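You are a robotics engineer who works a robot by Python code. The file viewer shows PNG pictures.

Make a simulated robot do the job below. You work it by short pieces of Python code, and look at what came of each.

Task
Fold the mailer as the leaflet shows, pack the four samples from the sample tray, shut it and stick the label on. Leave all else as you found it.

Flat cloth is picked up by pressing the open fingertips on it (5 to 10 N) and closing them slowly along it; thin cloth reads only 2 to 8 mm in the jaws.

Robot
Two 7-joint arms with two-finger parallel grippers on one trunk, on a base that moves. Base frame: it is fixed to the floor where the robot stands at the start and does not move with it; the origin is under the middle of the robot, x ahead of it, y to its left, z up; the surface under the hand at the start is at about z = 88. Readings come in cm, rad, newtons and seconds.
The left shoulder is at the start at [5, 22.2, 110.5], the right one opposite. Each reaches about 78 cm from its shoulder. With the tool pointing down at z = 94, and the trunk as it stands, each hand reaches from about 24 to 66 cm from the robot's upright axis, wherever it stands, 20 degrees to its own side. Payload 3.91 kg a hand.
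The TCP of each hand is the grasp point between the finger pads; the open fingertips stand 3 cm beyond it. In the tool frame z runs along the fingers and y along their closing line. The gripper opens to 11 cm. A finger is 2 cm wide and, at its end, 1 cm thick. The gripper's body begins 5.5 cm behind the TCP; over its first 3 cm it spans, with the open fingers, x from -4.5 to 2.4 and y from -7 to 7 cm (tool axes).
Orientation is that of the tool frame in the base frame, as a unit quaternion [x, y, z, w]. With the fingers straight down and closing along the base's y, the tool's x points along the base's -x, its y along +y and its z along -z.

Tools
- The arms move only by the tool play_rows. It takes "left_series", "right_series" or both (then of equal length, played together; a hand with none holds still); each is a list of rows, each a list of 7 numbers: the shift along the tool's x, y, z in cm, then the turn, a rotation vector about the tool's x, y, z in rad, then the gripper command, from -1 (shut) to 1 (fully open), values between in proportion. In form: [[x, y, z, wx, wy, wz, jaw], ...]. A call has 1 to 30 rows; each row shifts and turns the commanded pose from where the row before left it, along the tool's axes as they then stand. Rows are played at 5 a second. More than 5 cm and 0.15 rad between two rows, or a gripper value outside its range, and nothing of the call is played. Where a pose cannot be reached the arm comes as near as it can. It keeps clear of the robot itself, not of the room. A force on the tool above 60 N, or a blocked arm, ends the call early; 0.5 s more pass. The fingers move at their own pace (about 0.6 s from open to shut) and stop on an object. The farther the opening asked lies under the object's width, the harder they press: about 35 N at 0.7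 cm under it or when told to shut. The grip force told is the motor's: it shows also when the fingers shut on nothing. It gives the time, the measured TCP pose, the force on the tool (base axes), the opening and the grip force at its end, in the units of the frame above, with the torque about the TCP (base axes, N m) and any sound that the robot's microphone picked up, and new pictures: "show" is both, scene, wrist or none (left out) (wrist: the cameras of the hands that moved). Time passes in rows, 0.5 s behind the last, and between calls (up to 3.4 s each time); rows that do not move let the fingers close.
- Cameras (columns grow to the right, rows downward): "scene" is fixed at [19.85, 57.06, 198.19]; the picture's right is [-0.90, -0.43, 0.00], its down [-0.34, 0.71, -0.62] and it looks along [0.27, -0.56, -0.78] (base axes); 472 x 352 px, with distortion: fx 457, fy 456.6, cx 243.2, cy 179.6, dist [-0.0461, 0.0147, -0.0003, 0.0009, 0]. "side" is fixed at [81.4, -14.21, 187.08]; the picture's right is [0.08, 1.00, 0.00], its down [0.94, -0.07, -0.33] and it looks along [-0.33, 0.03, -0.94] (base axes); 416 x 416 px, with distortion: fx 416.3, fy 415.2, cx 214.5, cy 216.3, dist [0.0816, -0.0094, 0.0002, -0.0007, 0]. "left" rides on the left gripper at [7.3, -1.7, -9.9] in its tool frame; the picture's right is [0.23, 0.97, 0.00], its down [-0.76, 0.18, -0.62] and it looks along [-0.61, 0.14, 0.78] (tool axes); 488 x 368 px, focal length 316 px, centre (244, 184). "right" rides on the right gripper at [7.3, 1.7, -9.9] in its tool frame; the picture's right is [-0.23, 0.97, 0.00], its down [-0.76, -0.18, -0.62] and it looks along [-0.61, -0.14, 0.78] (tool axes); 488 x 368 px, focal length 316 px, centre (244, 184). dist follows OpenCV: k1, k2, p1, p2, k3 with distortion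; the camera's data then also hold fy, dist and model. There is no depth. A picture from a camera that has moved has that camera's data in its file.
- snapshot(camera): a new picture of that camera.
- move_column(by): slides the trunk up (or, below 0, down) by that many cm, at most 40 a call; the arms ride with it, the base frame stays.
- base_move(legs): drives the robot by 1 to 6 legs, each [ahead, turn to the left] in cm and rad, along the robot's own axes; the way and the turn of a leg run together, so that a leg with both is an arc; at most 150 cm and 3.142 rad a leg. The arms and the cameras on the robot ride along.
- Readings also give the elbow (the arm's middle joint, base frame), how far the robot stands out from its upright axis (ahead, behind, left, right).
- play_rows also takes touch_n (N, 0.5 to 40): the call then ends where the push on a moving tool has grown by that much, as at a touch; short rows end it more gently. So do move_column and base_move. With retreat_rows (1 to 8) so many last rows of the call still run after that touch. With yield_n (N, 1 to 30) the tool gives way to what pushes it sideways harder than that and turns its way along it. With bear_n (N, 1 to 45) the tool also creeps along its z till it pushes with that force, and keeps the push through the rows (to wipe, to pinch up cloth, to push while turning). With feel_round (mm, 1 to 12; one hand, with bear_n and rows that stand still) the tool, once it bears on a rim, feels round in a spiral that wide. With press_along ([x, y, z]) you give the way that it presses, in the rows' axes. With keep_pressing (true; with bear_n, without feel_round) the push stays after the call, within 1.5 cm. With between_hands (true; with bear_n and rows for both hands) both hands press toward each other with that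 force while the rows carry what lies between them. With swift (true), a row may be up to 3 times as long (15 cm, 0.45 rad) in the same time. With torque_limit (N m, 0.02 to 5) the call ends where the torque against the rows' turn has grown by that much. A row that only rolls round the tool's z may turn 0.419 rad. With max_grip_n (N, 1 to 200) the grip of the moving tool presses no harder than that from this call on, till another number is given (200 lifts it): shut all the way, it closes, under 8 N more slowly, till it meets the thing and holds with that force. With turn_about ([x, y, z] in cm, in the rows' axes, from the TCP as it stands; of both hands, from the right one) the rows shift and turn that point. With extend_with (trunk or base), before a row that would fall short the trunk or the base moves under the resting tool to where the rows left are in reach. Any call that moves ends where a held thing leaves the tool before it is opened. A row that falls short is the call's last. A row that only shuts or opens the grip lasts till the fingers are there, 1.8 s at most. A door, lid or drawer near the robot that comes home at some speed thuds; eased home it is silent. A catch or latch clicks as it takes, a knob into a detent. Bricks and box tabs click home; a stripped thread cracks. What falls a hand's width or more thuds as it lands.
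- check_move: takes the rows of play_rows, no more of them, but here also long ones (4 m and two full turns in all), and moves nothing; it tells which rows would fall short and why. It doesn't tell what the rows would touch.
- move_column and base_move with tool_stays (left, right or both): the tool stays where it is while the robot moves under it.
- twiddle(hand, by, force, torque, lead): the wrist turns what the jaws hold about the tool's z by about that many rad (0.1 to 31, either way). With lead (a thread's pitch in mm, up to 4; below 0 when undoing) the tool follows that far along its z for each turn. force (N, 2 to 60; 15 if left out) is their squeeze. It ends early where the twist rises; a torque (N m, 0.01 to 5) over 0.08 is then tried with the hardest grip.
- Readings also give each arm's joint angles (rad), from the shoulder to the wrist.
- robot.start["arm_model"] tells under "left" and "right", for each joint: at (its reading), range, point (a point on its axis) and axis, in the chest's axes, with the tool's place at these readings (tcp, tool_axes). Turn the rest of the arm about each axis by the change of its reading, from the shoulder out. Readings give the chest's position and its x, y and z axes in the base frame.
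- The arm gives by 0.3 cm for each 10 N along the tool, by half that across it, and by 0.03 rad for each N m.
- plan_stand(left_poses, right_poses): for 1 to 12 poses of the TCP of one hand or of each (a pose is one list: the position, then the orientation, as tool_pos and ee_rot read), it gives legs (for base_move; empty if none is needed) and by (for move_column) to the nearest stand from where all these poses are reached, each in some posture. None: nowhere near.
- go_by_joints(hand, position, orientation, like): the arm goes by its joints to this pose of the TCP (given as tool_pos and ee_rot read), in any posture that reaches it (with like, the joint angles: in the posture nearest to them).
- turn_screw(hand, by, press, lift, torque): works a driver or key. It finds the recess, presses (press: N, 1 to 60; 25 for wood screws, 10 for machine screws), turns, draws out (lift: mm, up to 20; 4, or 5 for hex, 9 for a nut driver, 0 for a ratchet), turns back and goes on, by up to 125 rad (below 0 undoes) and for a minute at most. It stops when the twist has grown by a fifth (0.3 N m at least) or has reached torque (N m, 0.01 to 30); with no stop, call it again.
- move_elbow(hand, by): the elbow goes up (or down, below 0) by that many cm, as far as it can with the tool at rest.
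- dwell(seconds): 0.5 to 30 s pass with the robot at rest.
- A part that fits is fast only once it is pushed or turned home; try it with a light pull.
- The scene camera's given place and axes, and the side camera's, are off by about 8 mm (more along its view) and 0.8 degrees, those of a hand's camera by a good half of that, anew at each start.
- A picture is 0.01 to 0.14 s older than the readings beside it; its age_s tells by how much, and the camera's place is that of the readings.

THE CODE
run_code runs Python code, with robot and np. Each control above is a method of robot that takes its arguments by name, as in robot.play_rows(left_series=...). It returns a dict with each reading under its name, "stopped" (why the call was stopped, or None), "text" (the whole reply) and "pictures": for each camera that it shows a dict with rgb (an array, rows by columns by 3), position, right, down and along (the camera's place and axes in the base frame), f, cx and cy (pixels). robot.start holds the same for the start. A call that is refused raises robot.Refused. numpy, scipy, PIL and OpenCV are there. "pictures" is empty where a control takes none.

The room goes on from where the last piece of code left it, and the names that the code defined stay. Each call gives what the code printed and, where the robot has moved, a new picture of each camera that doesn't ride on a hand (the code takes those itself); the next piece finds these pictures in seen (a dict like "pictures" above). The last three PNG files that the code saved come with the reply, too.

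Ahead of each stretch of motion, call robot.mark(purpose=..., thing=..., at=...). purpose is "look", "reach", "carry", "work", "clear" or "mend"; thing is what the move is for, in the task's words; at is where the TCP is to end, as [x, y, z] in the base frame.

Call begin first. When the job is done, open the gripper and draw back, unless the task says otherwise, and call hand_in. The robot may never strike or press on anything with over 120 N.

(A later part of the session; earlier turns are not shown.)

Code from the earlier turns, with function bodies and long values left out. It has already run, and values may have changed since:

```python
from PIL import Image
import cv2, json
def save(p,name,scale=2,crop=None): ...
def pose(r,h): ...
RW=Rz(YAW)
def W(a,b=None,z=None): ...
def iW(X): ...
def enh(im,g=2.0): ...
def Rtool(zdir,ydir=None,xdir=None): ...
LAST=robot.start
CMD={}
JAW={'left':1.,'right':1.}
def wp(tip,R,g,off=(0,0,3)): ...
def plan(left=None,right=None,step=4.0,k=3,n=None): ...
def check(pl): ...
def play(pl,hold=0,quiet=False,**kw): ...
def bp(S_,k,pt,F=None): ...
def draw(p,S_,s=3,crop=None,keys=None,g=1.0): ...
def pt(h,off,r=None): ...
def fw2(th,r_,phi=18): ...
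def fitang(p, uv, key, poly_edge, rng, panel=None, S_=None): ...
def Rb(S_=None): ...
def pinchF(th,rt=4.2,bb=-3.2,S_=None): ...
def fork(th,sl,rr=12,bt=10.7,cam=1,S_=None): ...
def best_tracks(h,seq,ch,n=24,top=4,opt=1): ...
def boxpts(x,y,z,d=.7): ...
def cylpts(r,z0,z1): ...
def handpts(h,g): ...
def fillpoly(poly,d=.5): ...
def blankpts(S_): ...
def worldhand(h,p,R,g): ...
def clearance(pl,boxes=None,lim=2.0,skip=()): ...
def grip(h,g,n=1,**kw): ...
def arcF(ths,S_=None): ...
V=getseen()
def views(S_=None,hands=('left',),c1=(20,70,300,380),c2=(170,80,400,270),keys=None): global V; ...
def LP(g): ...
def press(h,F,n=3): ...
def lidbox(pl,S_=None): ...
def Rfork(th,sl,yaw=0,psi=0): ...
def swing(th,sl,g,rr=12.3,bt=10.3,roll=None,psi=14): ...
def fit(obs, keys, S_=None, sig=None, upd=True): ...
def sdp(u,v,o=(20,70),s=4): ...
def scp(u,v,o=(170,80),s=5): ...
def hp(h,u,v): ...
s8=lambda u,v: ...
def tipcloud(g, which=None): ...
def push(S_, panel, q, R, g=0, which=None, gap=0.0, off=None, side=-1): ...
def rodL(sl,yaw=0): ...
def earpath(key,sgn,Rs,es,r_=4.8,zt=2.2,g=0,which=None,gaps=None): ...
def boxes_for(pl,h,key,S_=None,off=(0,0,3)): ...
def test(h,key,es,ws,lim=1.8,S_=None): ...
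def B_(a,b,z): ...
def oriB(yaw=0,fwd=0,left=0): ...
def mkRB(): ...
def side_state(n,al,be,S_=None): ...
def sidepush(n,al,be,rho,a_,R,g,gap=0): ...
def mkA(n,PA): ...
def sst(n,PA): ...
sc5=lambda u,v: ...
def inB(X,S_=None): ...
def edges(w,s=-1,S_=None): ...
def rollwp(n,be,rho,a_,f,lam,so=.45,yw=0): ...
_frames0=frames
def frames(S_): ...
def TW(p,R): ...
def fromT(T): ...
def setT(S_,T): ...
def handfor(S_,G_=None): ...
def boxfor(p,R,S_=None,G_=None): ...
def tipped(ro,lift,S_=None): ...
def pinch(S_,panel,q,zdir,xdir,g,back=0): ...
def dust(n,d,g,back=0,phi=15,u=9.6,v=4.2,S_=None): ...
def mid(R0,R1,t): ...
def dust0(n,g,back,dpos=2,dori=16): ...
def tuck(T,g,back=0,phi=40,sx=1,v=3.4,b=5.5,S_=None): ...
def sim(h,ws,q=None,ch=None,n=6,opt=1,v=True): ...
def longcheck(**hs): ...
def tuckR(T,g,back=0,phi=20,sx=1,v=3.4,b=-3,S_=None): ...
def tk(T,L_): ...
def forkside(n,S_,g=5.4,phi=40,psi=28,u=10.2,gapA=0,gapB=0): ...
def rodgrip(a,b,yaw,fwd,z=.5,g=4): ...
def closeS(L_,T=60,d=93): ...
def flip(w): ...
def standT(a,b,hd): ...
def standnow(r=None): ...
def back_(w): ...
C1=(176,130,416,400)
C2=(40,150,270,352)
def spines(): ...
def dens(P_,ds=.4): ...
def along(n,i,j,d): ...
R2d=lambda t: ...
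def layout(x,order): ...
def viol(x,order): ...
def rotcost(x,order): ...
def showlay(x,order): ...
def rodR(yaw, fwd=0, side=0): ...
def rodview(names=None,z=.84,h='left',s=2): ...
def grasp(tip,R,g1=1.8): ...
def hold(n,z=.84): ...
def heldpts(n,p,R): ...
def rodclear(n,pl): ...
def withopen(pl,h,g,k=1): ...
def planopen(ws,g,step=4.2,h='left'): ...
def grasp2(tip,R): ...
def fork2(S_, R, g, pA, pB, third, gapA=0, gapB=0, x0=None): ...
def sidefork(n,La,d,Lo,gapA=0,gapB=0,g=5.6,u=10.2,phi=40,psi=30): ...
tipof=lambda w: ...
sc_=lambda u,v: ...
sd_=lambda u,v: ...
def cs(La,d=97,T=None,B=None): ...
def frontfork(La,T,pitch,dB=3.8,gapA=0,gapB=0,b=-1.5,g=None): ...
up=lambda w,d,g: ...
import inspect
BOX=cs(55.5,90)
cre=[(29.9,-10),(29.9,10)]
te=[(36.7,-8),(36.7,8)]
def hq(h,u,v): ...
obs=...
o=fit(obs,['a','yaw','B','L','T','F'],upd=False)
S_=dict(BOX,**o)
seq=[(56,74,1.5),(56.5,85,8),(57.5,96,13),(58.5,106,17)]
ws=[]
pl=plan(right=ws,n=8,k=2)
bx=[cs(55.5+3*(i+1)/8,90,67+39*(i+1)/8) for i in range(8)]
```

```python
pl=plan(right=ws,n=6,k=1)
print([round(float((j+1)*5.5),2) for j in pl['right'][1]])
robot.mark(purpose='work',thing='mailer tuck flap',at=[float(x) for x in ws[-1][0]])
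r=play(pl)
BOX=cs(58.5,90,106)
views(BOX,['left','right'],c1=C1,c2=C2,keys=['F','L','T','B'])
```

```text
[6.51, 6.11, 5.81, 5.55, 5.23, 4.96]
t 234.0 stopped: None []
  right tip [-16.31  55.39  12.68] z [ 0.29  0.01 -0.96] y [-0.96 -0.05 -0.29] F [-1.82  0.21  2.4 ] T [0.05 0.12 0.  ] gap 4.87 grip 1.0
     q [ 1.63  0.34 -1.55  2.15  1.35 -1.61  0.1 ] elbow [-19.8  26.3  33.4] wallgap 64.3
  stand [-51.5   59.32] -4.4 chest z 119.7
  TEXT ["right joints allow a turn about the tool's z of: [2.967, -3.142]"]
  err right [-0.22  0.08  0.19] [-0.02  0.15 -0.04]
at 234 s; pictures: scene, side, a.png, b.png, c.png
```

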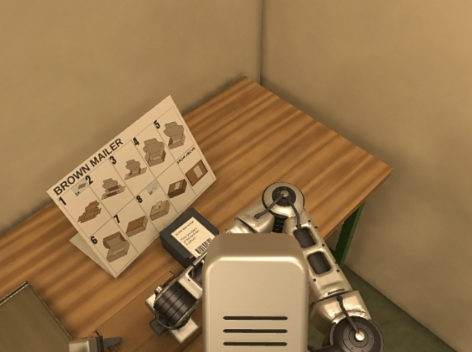

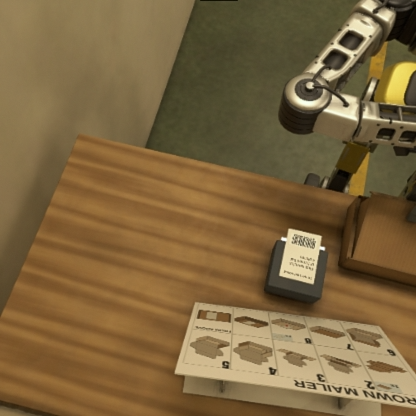

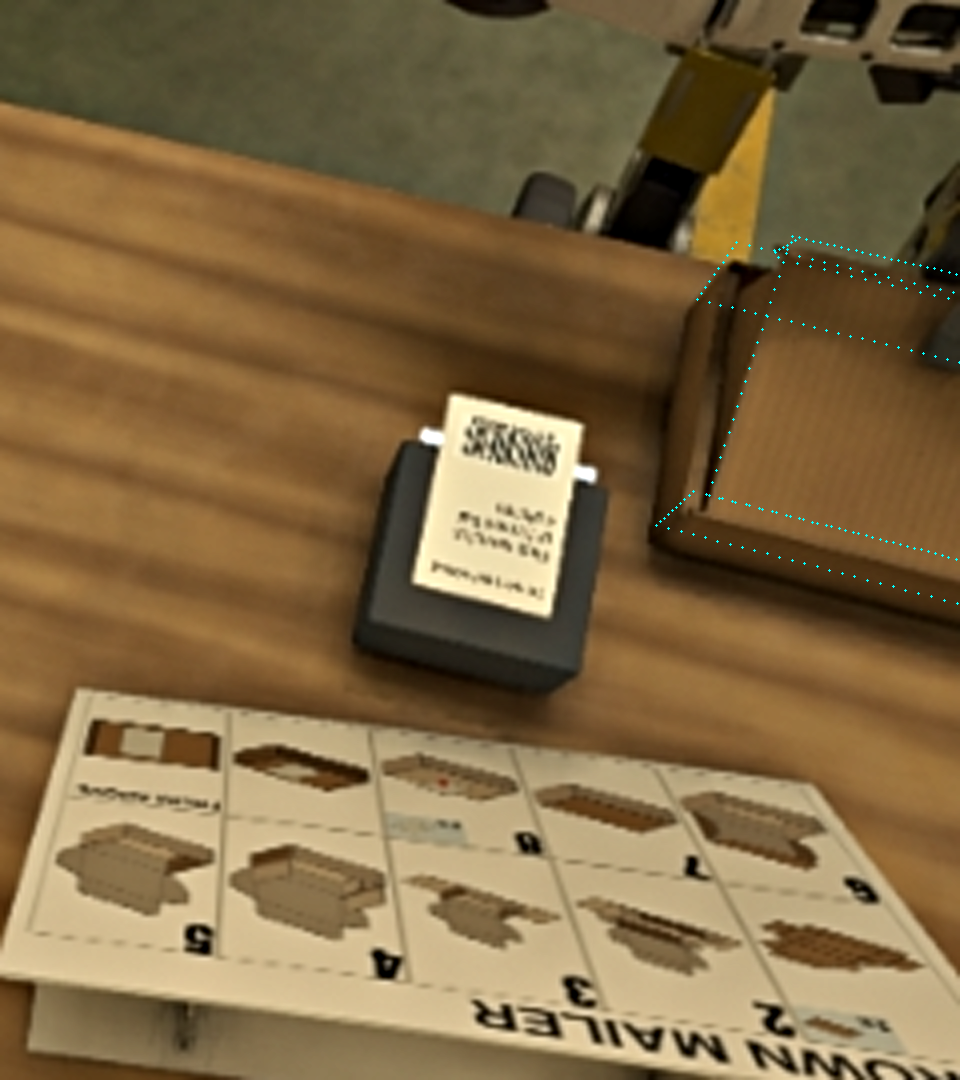

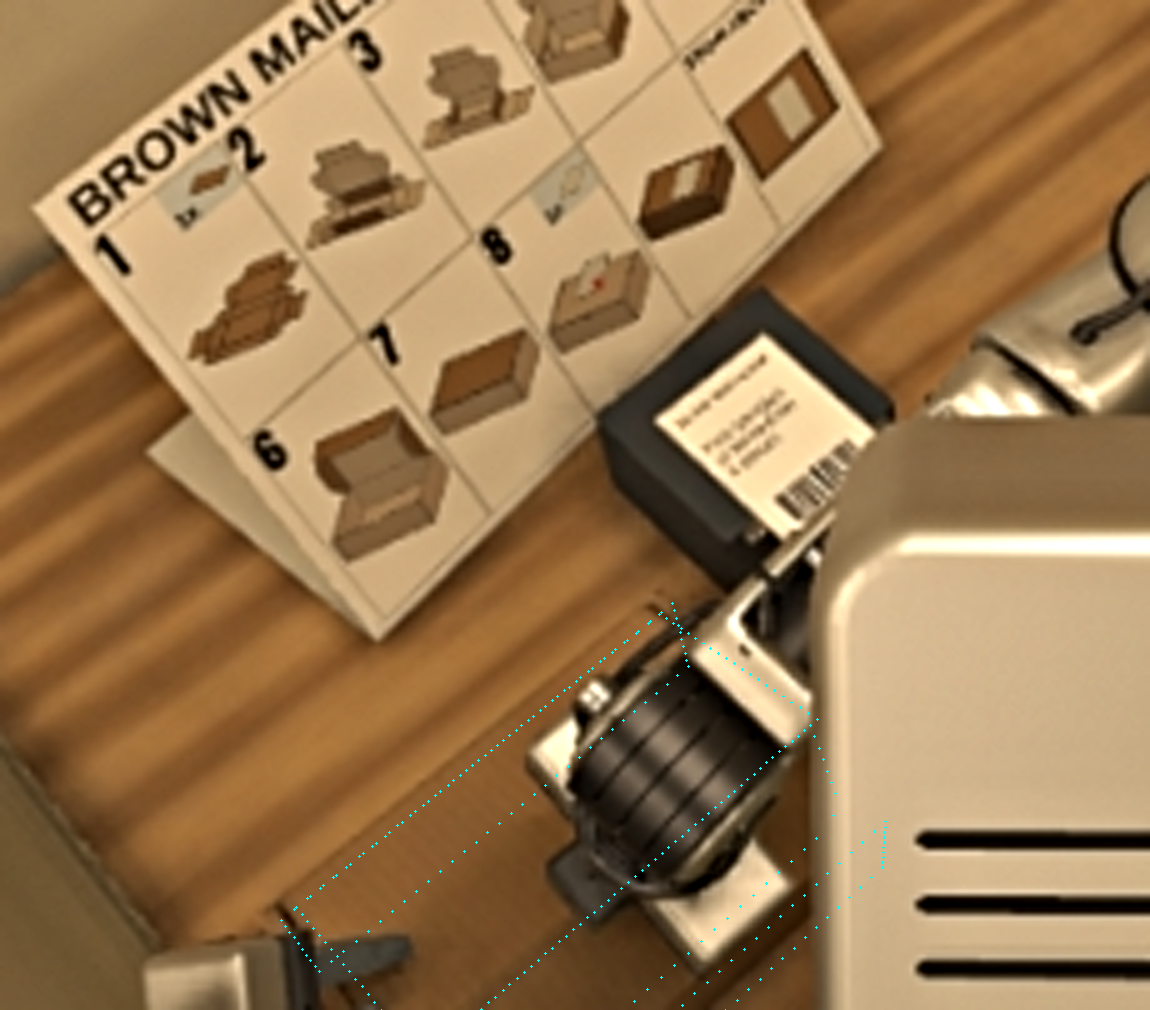

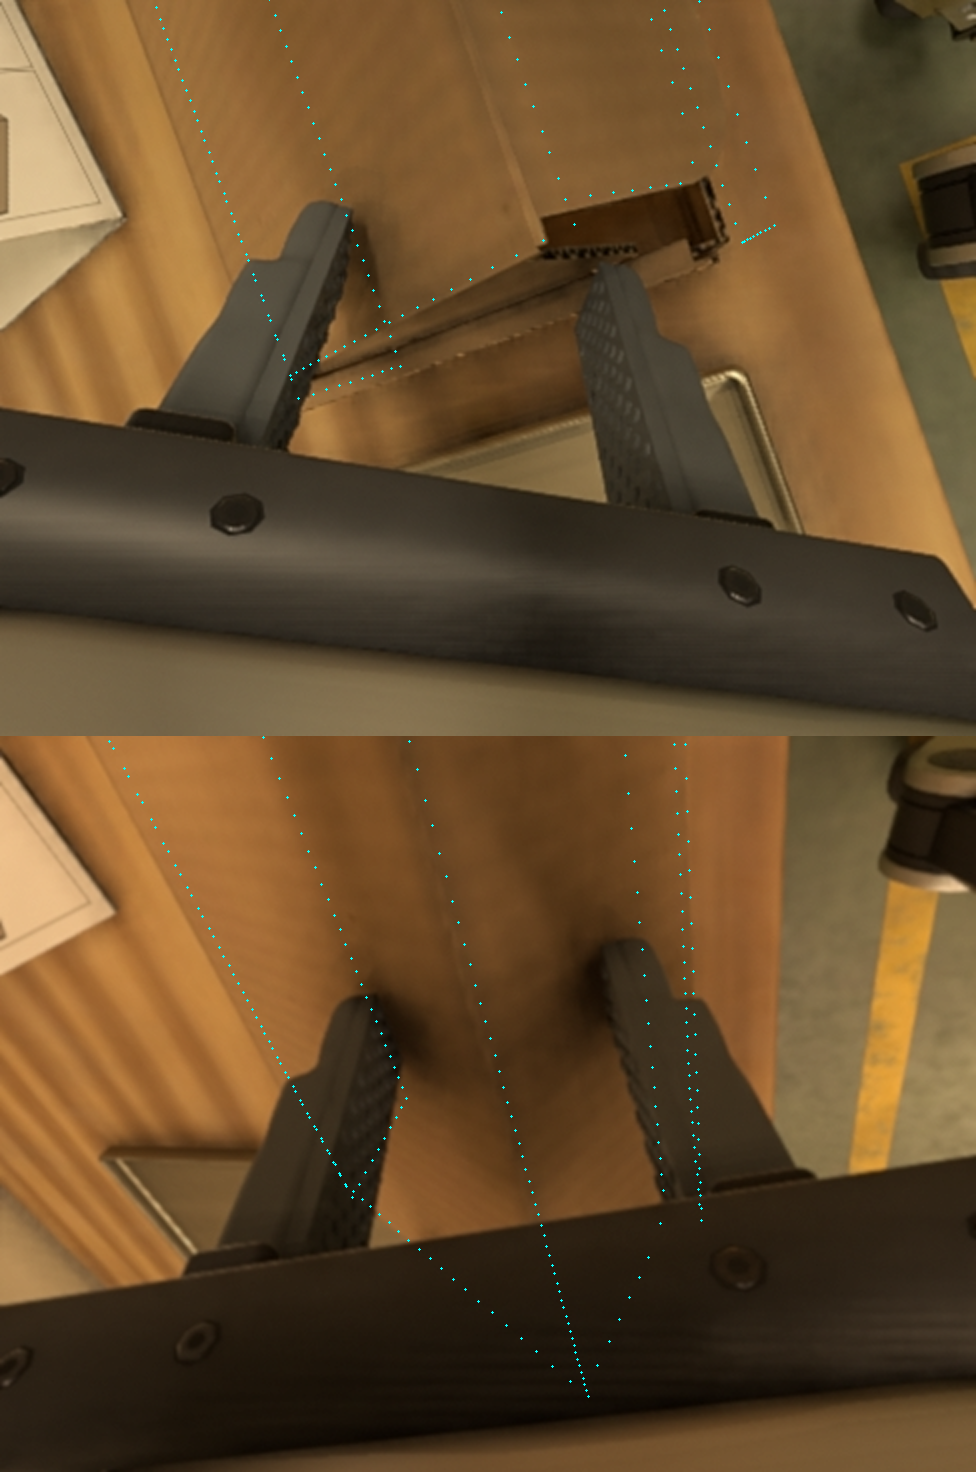

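```python
save(np.vstack([enh(np.array(Image.fromarray(V[h]['rgb']).resize((976,736),Image.LANCZOS)),1.2) for h in('left','right')]),'c.png',1)
im=V['left']['rgb'][0:160,200:400];save(enh(cv2.resize(im,None,fx=5,fy=5,interpolation=cv2.INTER_CUBIC),1.4),'a.png',1)
print(np.round(r['left_force']@RW,2) if 'left_force' in r else r.keys())
```

```text
dict_keys(['stopped', 'text', 'time_s', 'left_tool_pos', 'left_ee_rot', 'left_contact_force', 'left_ft_torque', 'left_finger_gap', 'left_gripper_force', 'left_joint angles', 'left_elbow', 'right_tool_pos', 'right_ee_rot', 'right_contact_force', 'right_ft_torque', 'right_finger_gap', 'right_gripper_force', 'right_joint angles', 'right_elbow', "right joints allow a turn about the tool's z of", 'trunk travel left (down, up)', 'robot x, y, heading', 'stands out', 'chest position', 'chest axes', 'pictures'])
at 234 s; pictures: c.png, a.png
```

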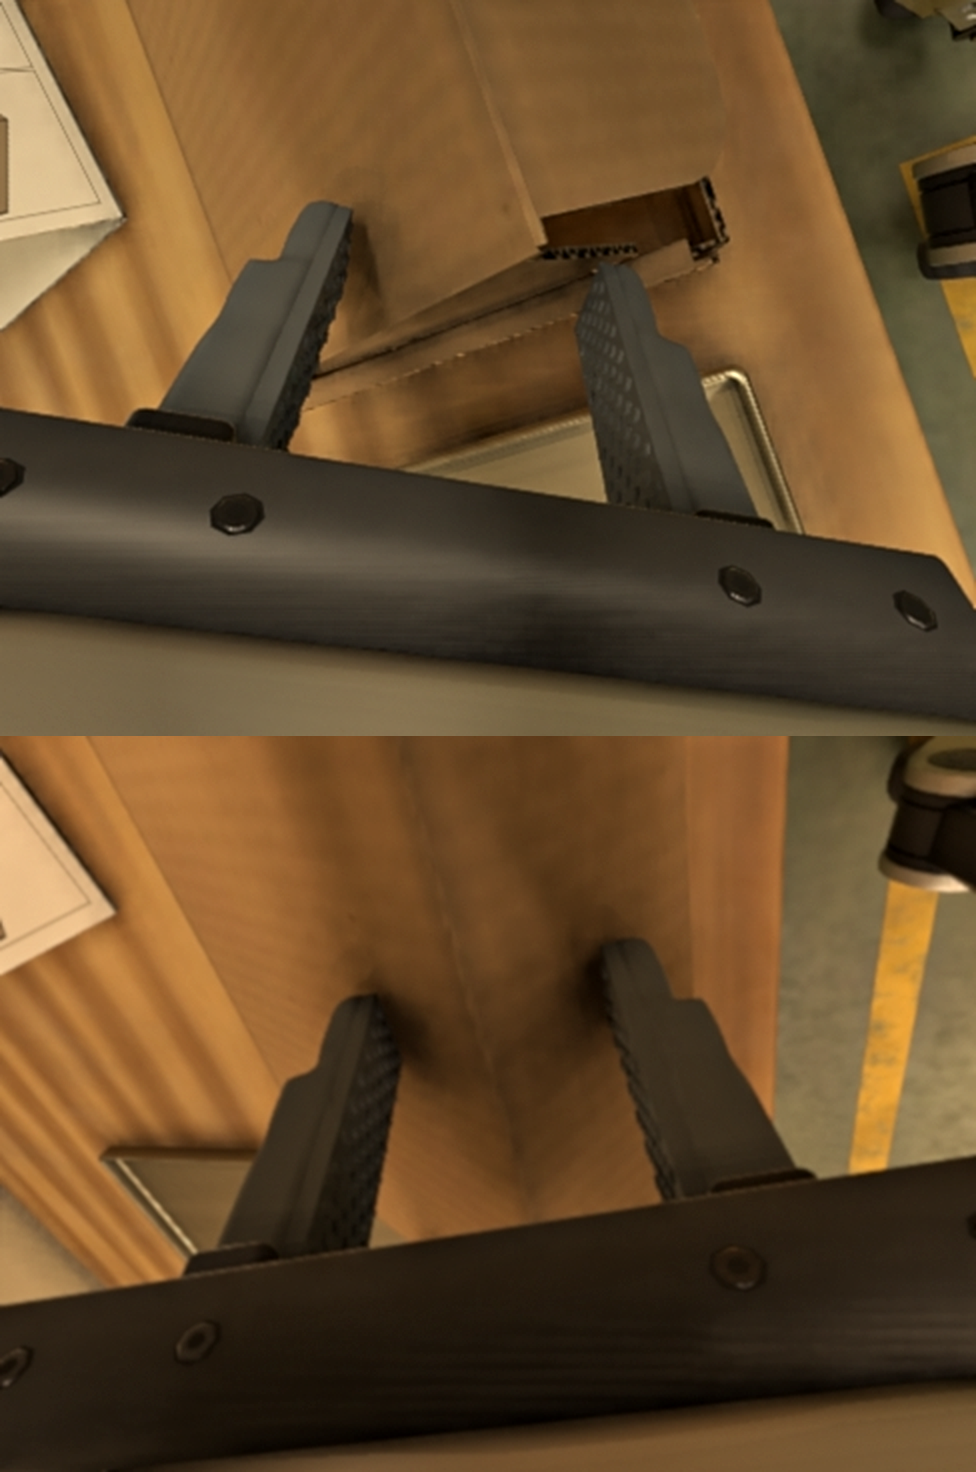

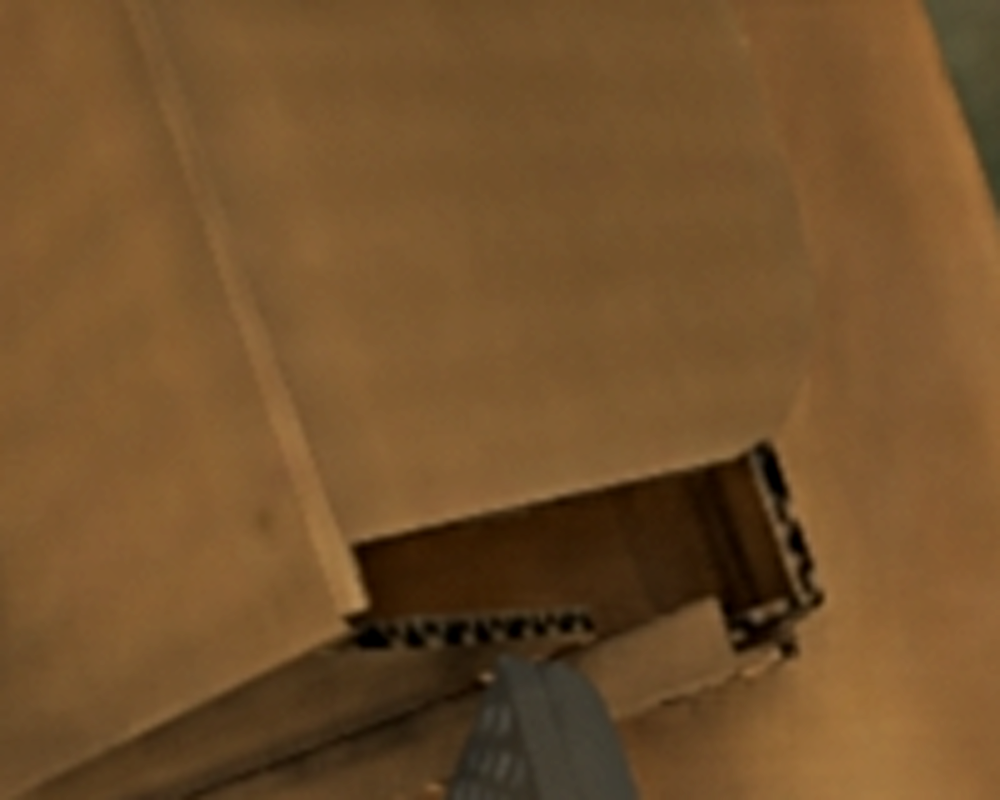

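```python
hl=[(14.9,-10),(14.9,10)];fe=[(-14.85,-10),(-14.85,10)]
obs=[(*hq('left',457,0),'L',cre),(*hq('left',535,222),'L',cre),(*hq('left',697,15),'T',te),(*hq('left',724,100),'T',te),
 (*hq('right',405,10),'L',cre),(*hq('right',465,250),'L',cre),(*hq('right',515,430),'L',cre),(*hq('right',686,5),'T',te),(*hq('right',693,240),'T',te),
 (*hq('left',706,180),'F',fe),(*hq('left',724,238),'F',fe),
 (*hq('left',132,0),'L',hl),(*hq('left',232,268),'L',hl),(*hq('right',90,5),'L',hl),(*hq('right',278,335),'L',hl),
 (*sd_(650,541),'base',(7.55,-11.8)),(*sd_(960,622),'base',[(7.55,-11.8),(7.55,11.8)]),(*sd_(728,263),'F',(-14.85,-11.55)),(*sd_(783,250),'L',(29.9,-10.7))]
o=fit(obs,['a','b','yaw','B','L','T','F'],upd=False,sig=dict(B=2,F=2,b=.5))
S_=dict(BOX,**o);print(S_['B']+S_['L']-90,bp(S_,'T',(29.9,0)).round(2),bp(S_,'T',(36.7,0)).round(2),bp(S_,'F',(-14.85,0)).round(2))
for h in('left','right'): print(h,np.round(np.array(r[h+'_contact_force'])@RW,2))
```

```text
fit {'a': -11.14, 'b': 56.9, 'yaw': 1.64, 'B': 92.23, 'L': 58.81, 'T': 88.45, 'F': 83.33} res [ 2.5 -0.4  1.   0.6 -0.4  0.8 -0.8 -0.7 -2.6 -0.1 -0.1  1.  -2.3  0.  -5.3 -1.3 -1.8 -0.2  1.7 -2.7  0.9 -1.4]
61.04000000000002 [-17.    56.73  14.86] [-20.45  56.63   9.  ] [-19.53  56.66   7.5 ]
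left [-0.06 -0.89  0.3 ]
right [-1.82  0.21  2.4 ]
at 234 s; pictures: none, as the robot has not moved
```

```python
BOX.update(o);BB=BOX['B']
def cornerfork(R,g,zt,gapA,gapB):
    F=frames(BOX);Rw=RW.T@R;nA=-F['B'][:3,2];nB=-F['sL'][:3,2]
    wA=1 if Rw[:,1]@(nA-nB)>0 else -1
    c={w:(tipcloud(g,w)-[0,0,3])@Rw.T for w in(1,-1)};c={w:v[v[:,2]+zt<7.8] for w,v in c.items()}
    A=np.array([nA,nB,[0,0,1]]);b=np.array([nA@F['B'][:3,3]+.15+gapA-(c[wA]@nA).min(),nB@F['sL'][:3,3]+.15+gapB-(c[-wA]@nB).min(),zt])
    tip=np.linalg.solve(A,b)
    print('A',inB(tip+c[wA][np.argmin(c[wA]@nA)]).round(1),'B',inB(tip+c[-wA][np.argmin(c[-wA]@nB)]).round(1))
    return wp(tip,R,g)
RL=Rtool((-.03,-.42,-.9),ydir=(-.72,.62,-.27))
wl=cornerfork(RL,7.0,5.0,-.1,.6);print(tipof(wl).round(2))
print(inB(pt('left',(0,0,3))))
```

```text
A [7.4 8.  6.3] B [ 2.4 12.5  4.4]
[-5.87 67.96  5.  ]
[-3.21 10.36 11.38]
at 234 s; pictures: none, as the robot has not moved
```

```python
RL0=CMD['left'][1]
tl=inB(tipof(wl));print(tl)
wsl=[wp(B_(1.0,11.6,11.0),mid(RL0,RL,.5),6.4),wp(B_(6.3,11.4,8.6),RL,7.0),wp(B_(tl[0]+.7,tl[1]+.1,5.6),RL,7.0),wl]
plL=plan(left=wsl,step=3.0,k=3)
check(plL);clearance(plL,BOX,1.5)
seq=[(61,97,19),(61.5,107,22)]
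ws=[]
for La,T,pi in [(61,88.5,17)]+seq:
    w=frontfork(La,T,pi,gapA=-.1,gapB=-.15,dB=4.0);ws.append(w);print(La,T,tipof(w).round(2),round((w[2]+1)*5.5,2),fork2.info,bp(cs(La,90,T),'T',(36.7,0)).round(2))
print(tipof((CMD['right'][0],CMD['right'][1])))
# where the real fingers are against the fitted panels
def fgap(h,S_,k,r=None):
    r=r or LAST;p,R=pose(r,h);g=r[h+'_finger_gap'];F=frames(S_)[k];o=[]
    for w in(1,-1):
        X=iW(p+tipcloud(g,w)@R.T);l=(X-F[:3,3])@F[:3,:3];i=np.argmax(l[:,2]);o.append((l[i,:2].round(1),round(-l[i,2]-.15,2)))
    return o
print('L',fgap('right',BOX,'L'),'T',fgap('right',BOX,'T'))
```

```text
[ 5.58 10.91  5.  ]
 pred left 8 rows [ 1.38  0.84 -1.54  1.76 -1.44  1.14 -1.41] e 0.000 margin 0.23 wallgap 99 elbow [-22. 100.  28.] wrist [-5. 77. 25.]
every row is in reach
 clearance<1.5: {'left/fingers/L': (0.2, 7), 'left/fingers/dL': (1.0, 0), 'left/fingers/sL': (0.8, 7), 'left/fingers/p1L': (1.4, 4), 'left/fingers/B': (0.1, 7), 'left/fingers/eBL': (1.0, 7), 'left/fingers/p2L': (1.5, 7)}
61 88.5 [-16.29  55.25  12.26] 5.59 (array([26.1, -0.5]), array([33.9, -0.5])) [-20.44  56.63   9.01]
61 97 [-15.89  55.26  12.04] 5.41 (array([25.8, -0.5]), array([33.9, -0.5])) [-19.54  56.66   8.56]
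61.5 107 [-15.47  55.28  11.76] 5.05 (array([25.5, -0.5]), array([33.9, -0.5])) [-18.41  56.69   8.09]
[-16.09  55.31  12.49]
L [(array([30.8, -0.4]), np.float64(-3.9)), (array([26.6, -0.3]), np.float64(-0.01))] T [(array([33.2, -2.4]), np.float64(-0.18)), (array([29.2, -2.3]), np.float64(-3.85))]
at 234 s; pictures: scene, side
```

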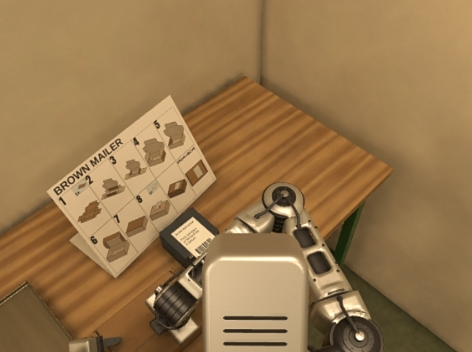

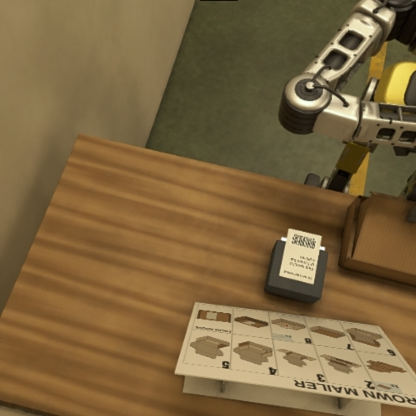

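```python
ws=[]
for La,T,pi in [(61.2,98,21),(61.5,109,25.5)]:
    w=frontfork(La,T,pi,gapA=-.1,gapB=-.25,dB=3.4);ws.append(w);print(La,T,tipof(w).round(2),round((w[2]+1)*5.5,2),fork2.info,bp(cs(La,90,T),'T',(36.7,0)).round(2))
plR=plan(right=ws,n=3,k=0)
print([round(float((j+1)*5.5),2) for j in plR['right'][1]])
nL=len(plL['left'][0])
pl={'left':(list(plL['left'][0])+[plL['left'][0][-1]]*3,list(plL['left'][1])+[plL['left'][1][-1]]*3),
    'right':([CMD['right']]*nL+list(plR['right'][0]),[JAW['right']]*nL+list(plR['right'][1]))}
check(pl);clearance(pl,BOX,1.0,skip=[('right','fingers')])
robot.mark(purpose='work',thing='mailer tuck flap (left hand steadies the box)',at=[float(x) for x in ws[-1][0]])
r=play(pl)
BOX=cs(61.5,90,107)
views(BOX,['left','right'],c1=C1,c2=C2,keys=['F','L','T','B'])
```

```text
61.2 98 [-16.    55.26  12.38] 4.51 (array([26.4, -0.5]), array([33.3, -0.5])) [-19.43  56.66   8.46]
61.5 109 [-15.68  55.27  12.26] 3.97 (array([26.4, -0.5]), array([33.3, -0.5])) [-18.18  56.7    8.05]
[4.65, 4.32, 3.97]
 pred left 11 rows [ 1.38  0.84 -1.54  1.76 -1.44  1.14 -1.41] e 0.000 margin 0.23 wallgap 99 elbow [-22. 100.  28.] wrist [-5. 77. 25.]
 pred right 11 rows [ 1.89  0.3  -1.82  2.23  1.28 -1.38  0.3 ] e 0.000 margin 0.28 wallgap 64 elbow [-21.  28.  40.] wrist [-25.  55.  32.]
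every row is in reach
 clearance<1.0: {'left/fingers/L': (0.2, 10), 'left/fingers/dL': (1.0, 0), 'left/fingers/B': (0.1, 10), 'left/fingers/sL': (0.8, 10)}
t 236.8 stopped: None []
  left tip [-5.72 68.09  4.98] z [-0.02 -0.42 -0.91] y [-0.73  0.63 -0.27] F [ 2.78  1.38 -0.6 ] T [ 0.03 -0.04  0.12] gap 7.02 grip 0.5
     q [ 1.27  0.84 -1.39  1.77 -1.5   1.22 -1.39] elbow [-22.6 100.1  25.7] wallgap 138.3
  right tip [-15.98  55.31  12.37] z [ 0.42  0.02 -0.91] y [-0.91 -0.03 -0.42] F [-5.14 -0.42  3.1 ] T [-0.03  0.12  0.1 ] gap 3.98 grip 0.8
     q [ 1.64  0.34 -1.6   2.24  1.19 -1.62  0.22] elbow [-19.9  26.8  33.7] wallgap 64.8
  stand [-51.5   59.32] -4.4 chest z 119.7
  TEXT ["left joints allow a turn about the tool's z of: [1.571, -4.363]", "right joints allow a turn about the tool's z of: [2.967, -3.316]"]
  err left [ 0.14  0.12 -0.02] [ 0.12 -0.23  0.26]
  err right [-0.27  0.03  0.12] [0.08 0.61 0.27]
at 237 s; pictures: scene, side, a.png, b.png, c.png
```

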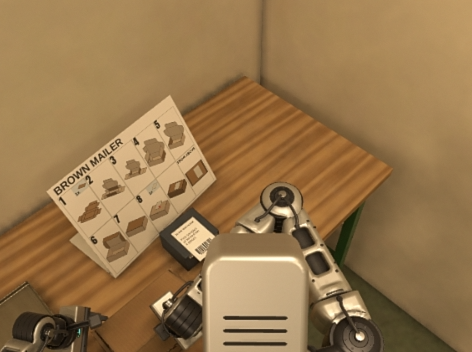

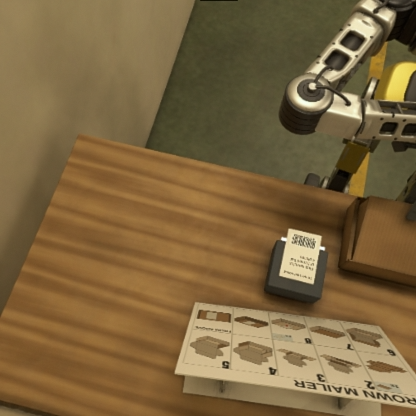

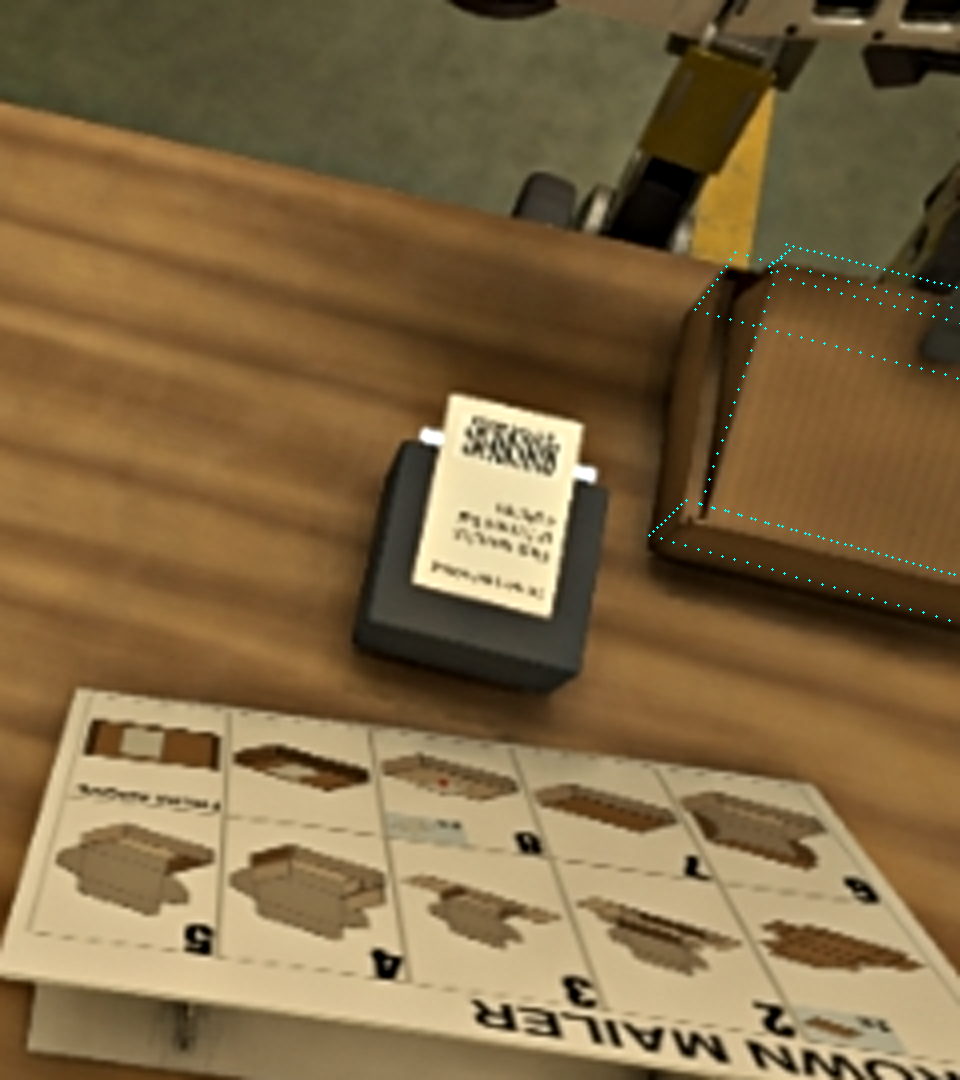

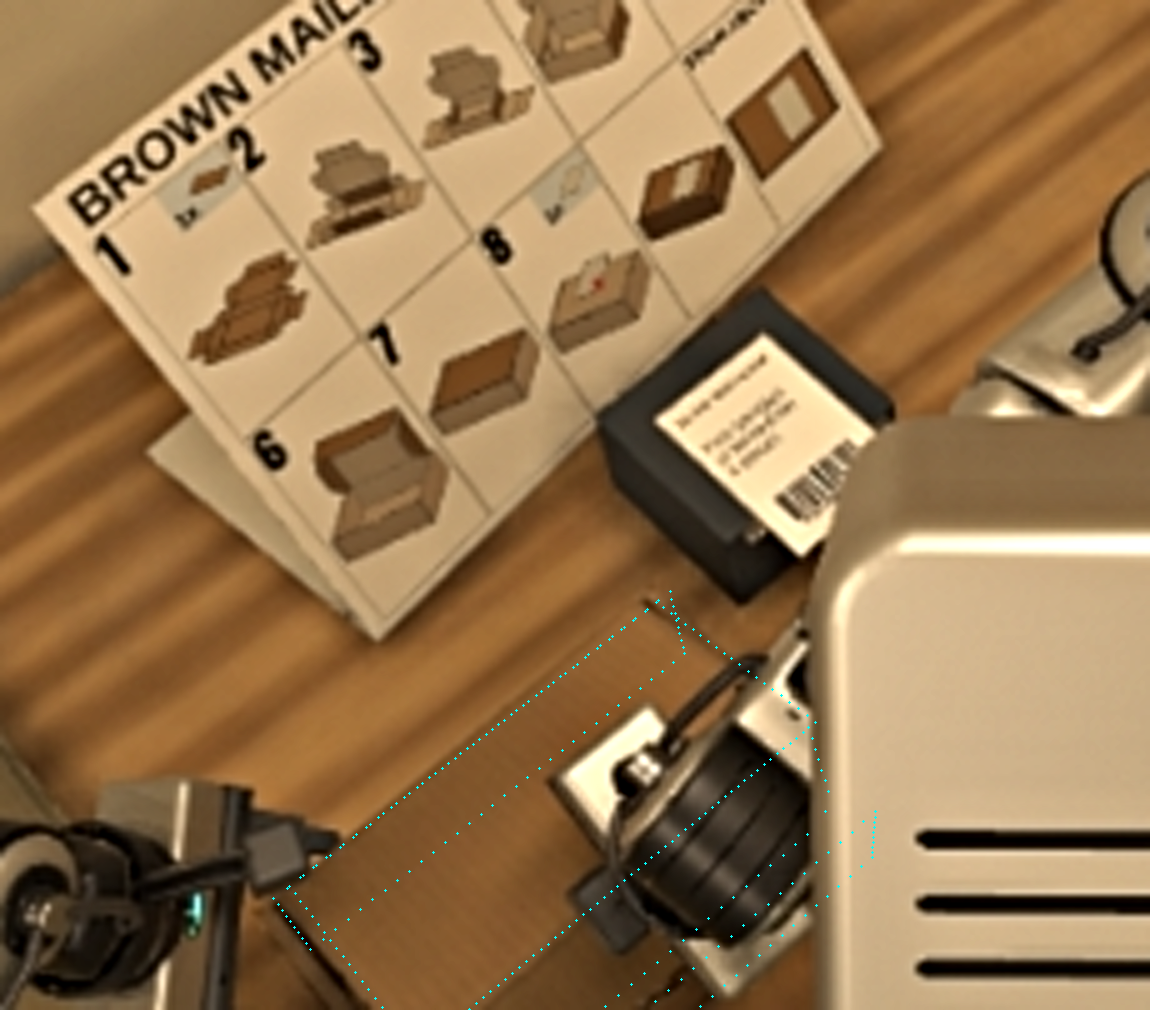

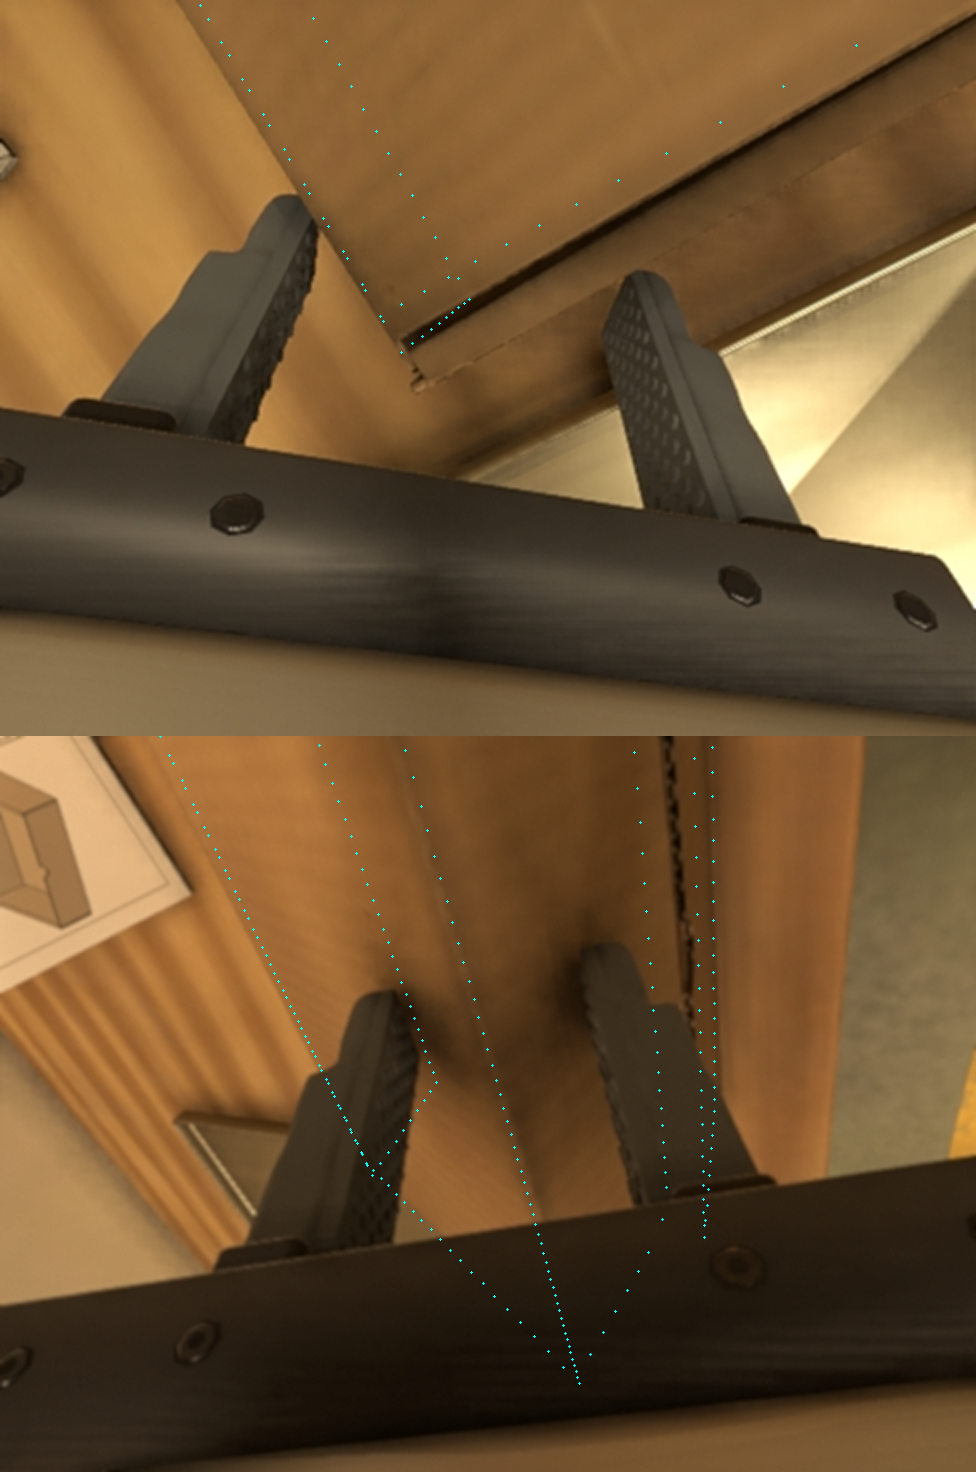

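```python
im=V['right']['rgb'][0:200,270:420];save(enh(cv2.resize(im,None,fx=6,fy=6,interpolation=cv2.INTER_CUBIC),1.5),'a.png',1)
im=V['scene']['rgb'][290:352,90:220];save(enh(cv2.resize(im,None,fx=8,fy=8,interpolation=cv2.INTER_CUBIC),1.6),'b.png',1)
im=V['side']['rgb'][180:290,325:416];save(enh(cv2.resize(im,None,fx=9,fy=9,interpolation=cv2.INTER_CUBIC),1.6),'c.png',1)
```

```text
at 237 s; pictures: a.png, b.png, c.png
```

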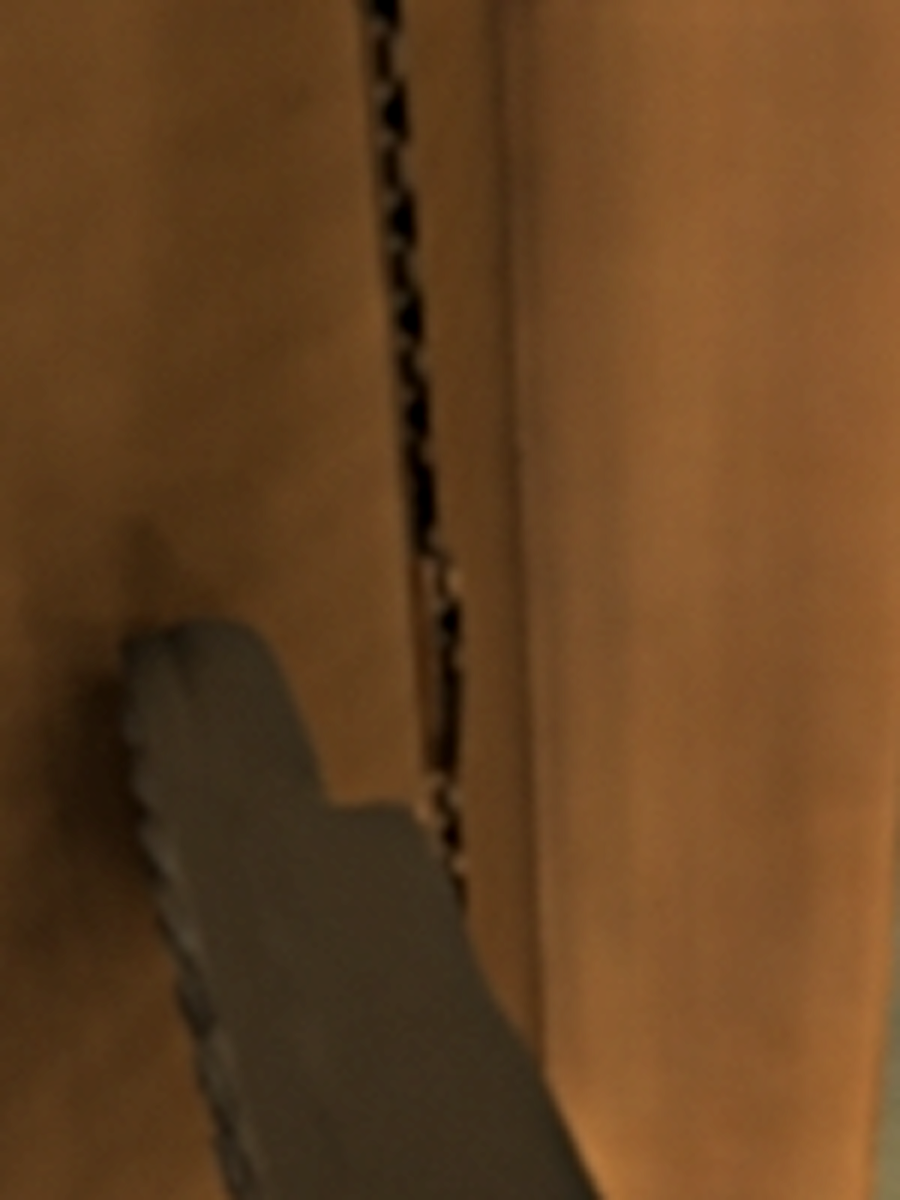

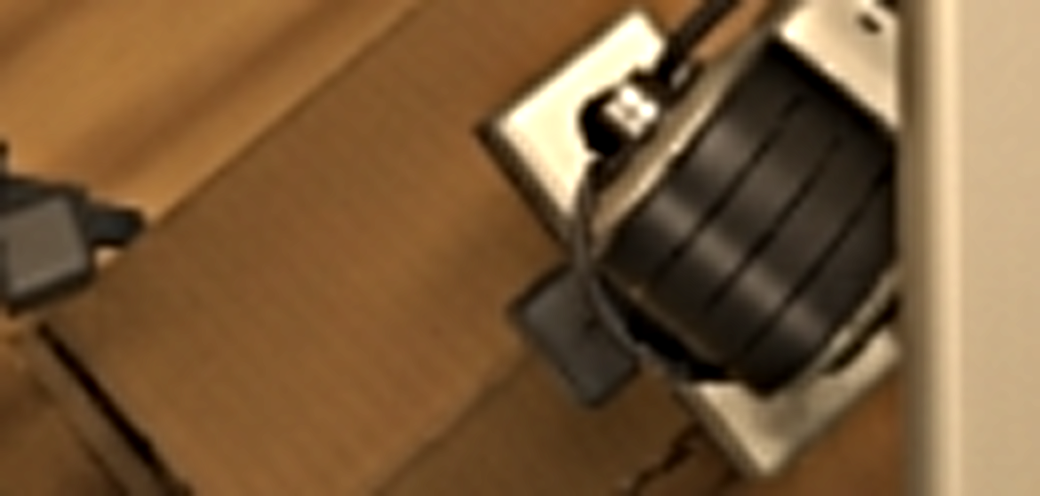

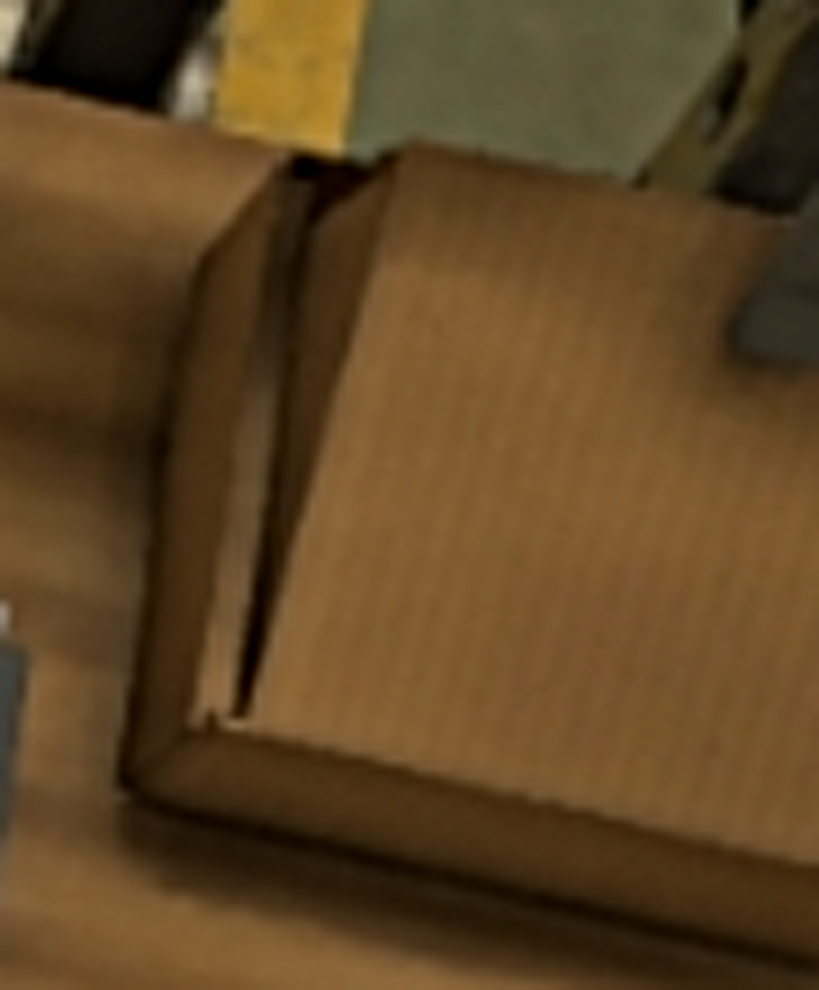

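```python
def q6(u,v): return V['right'],(np.array([u,v])+.5)/6-.5+[270,0]
def q9(u,v): return V['side'],(np.array([u,v])+.5)/9-.5+[325,180]
fb=[(-7.55,-10),(-7.55,10)]
obs=[(*q6(358,0),'T',te),(*q6(385,290),'T',te),(*q6(424,770),'T',te),(*q6(381,0),'F',fe),(*q6(405,300),'F',fe),(*q6(425,520),'F',fe),(*q6(495,0),'base',[(-7.7,-10),(-7.7,10)]),(*q6(542,1050),'base',[(-7.7,-10),(-7.7,10)]),
 (*hq('right',402,10),'L',cre),(*hq('right',462,230),'L',cre),(*hq('right',535,470),'L',cre),
 (*hq('left',178,0),'L',hl),(*hq('left',398,335),'L',hl),
 (*q9(122,790),'base',(7.7,-11.9)),(*q9(819,968),'base',[(7.7,-11.8),(7.7,11.8)]),(*q9(288,158),'F',(-14.85,-11.55)),(*q9(410,143),'L',(29.9,-10.7)),(*q9(819,865),'L',hl),(*q9(245,728),'L',(14.9,-10.7))]
o=fit(obs,['a','b','yaw','B','L','T','F'],upd=False,sig=dict(B=2,F=2,b=.5))
S_=dict(BOX,**o);print(S_['B']+S_['L']-90,bp(S_,'T',(29.9,0)).round(2),bp(S_,'T',(36.7,0)).round(2),bp(S_,'F',(-14.85,0)).round(2))
print('L',fgap('right',S_,'L'),'T',fgap('right',S_,'T'));print(fgap('left',S_,'B'))
```

```text
fit {'a': -10.88, 'b': 57.0, 'yaw': 3.98, 'B': 90.91, 'L': 62.66, 'T': 97.04, 'F': 83.85} res [-0.  -0.3  0.3 -0.   0.1 -0.2 -0.9  0.3 -3.8  0.6  1.8  0.8 -2.6 -0.7 -0.4  1.   1.1 -1.6  0.1 -1.5  0.6  0.3 -0.7]
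63.56999999999999 [-16.86  56.58  14.28] [-19.12  56.43   7.86] [-19.19  56.42   7.51]
L [(array([30.4, -2.2]), np.float64(-3.55)), (array([27.1, -2.4]), np.float64(0.03))] T [(array([32.8, -0.3]), np.float64(-0.15)), (array([29.2, -0.4]), np.float64(-3.39))]
[(array([14.1, 14.8]), np.float64(-5.71)), (array([13.6,  7.7]), np.float64(-0.01))]
at 237 s; pictures: none, as the robot has not moved
```

```python
BOX.update(o);BB=BOX['B']
y0=BOX['yaw']
def ff(La,T,pi,**k):
    # keep the hand's present heading
    R=rodR(1.64+90,0,-pi);S_=cs(La,92,T);gg=4.0
    for _ in range(8):
        w=fork2(S_,R,gg,'L','T',(1,-1.4),k.get('gapA',0),k.get('gapB',-.15));gg+=(k.get('dB',2.9)-(fork2.info[1][0]-29.9))*.9
    return w
w0=ff(63.57,97,25.5);print(tipof(w0).round(2),(w0[2]+1)*5.5,fork2.info,pt('right',(0,0,3)).round(2))
w1=ff(63.0,111,29.5);print(tipof(w1).round(2),(w1[2]+1)*5.5,fork2.info)
d=w1[0]-w0[0]
w=(CMD['right'][0]+d,w1[1],JAW['right']+w1[2]-w0[2]);print(tipof(w).round(2),(w[2]+1)*5.5)
pl=plan(right=[w],n=2,k=0)
robot.mark(purpose='work',thing='mailer tuck flap',at=[float(x) for x in w[0]])
r=play(pl)
print(np.round(np.array(r['left_contact_force'])@RW,2))
BOX=cs(63.5,90,107)
views(BOX,['right'],c1=C1,c2=C2,keys=['F','L','T','B'])
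im=V['right']['rgb'][0:200,270:420];save(enh(cv2.resize(im,None,fx=6,fy=6,interpolation=cv2.INTER_CUBIC),1.5),'b.png',1)
im=V['side']['rgb'][180:290,325:416];save(enh(cv2.resize(im,None,fx=9,fy=9,interpolation=cv2.INTER_CUBIC),1.6),'a.png',1)
```

```text
[-16.02  55.24  12.37] 3.910000000000008 (array([27.2, -2.5]), array([32.8, -0.3])) [-15.98  55.31  12.37]
[-15.54  55.27  12.39] 3.4600000000000075 (array([27. , -2.5]), array([32.8, -0.3]))
[-15.21  55.3   12.27] 3.52
t 237.6 stopped: None []
  right tip [-15.62  55.31  12.41] z [ 0.48  0.01 -0.88] y [-0.88 -0.03 -0.48] F [-6.13 -3.22  2.6 ] T [-0.11  0.17  0.12] gap 3.56 grip 1.9
     q [ 1.65  0.32 -1.63  2.26  1.12 -1.63  0.26] elbow [-19.8  26.8  33.9] wallgap 64.8
  stand [-51.51  59.31] -4.4 chest z 119.7
  TEXT ["right joints allow a turn about the tool's z of: [2.967, -3.491]"]
  err right [-0.38  0.02  0.15] [-0.49  0.69  0.3 ]
[ 2.53  1.71 -0.1 ]
at 238 s; pictures: scene, side, c.png, b.png, a.png
```

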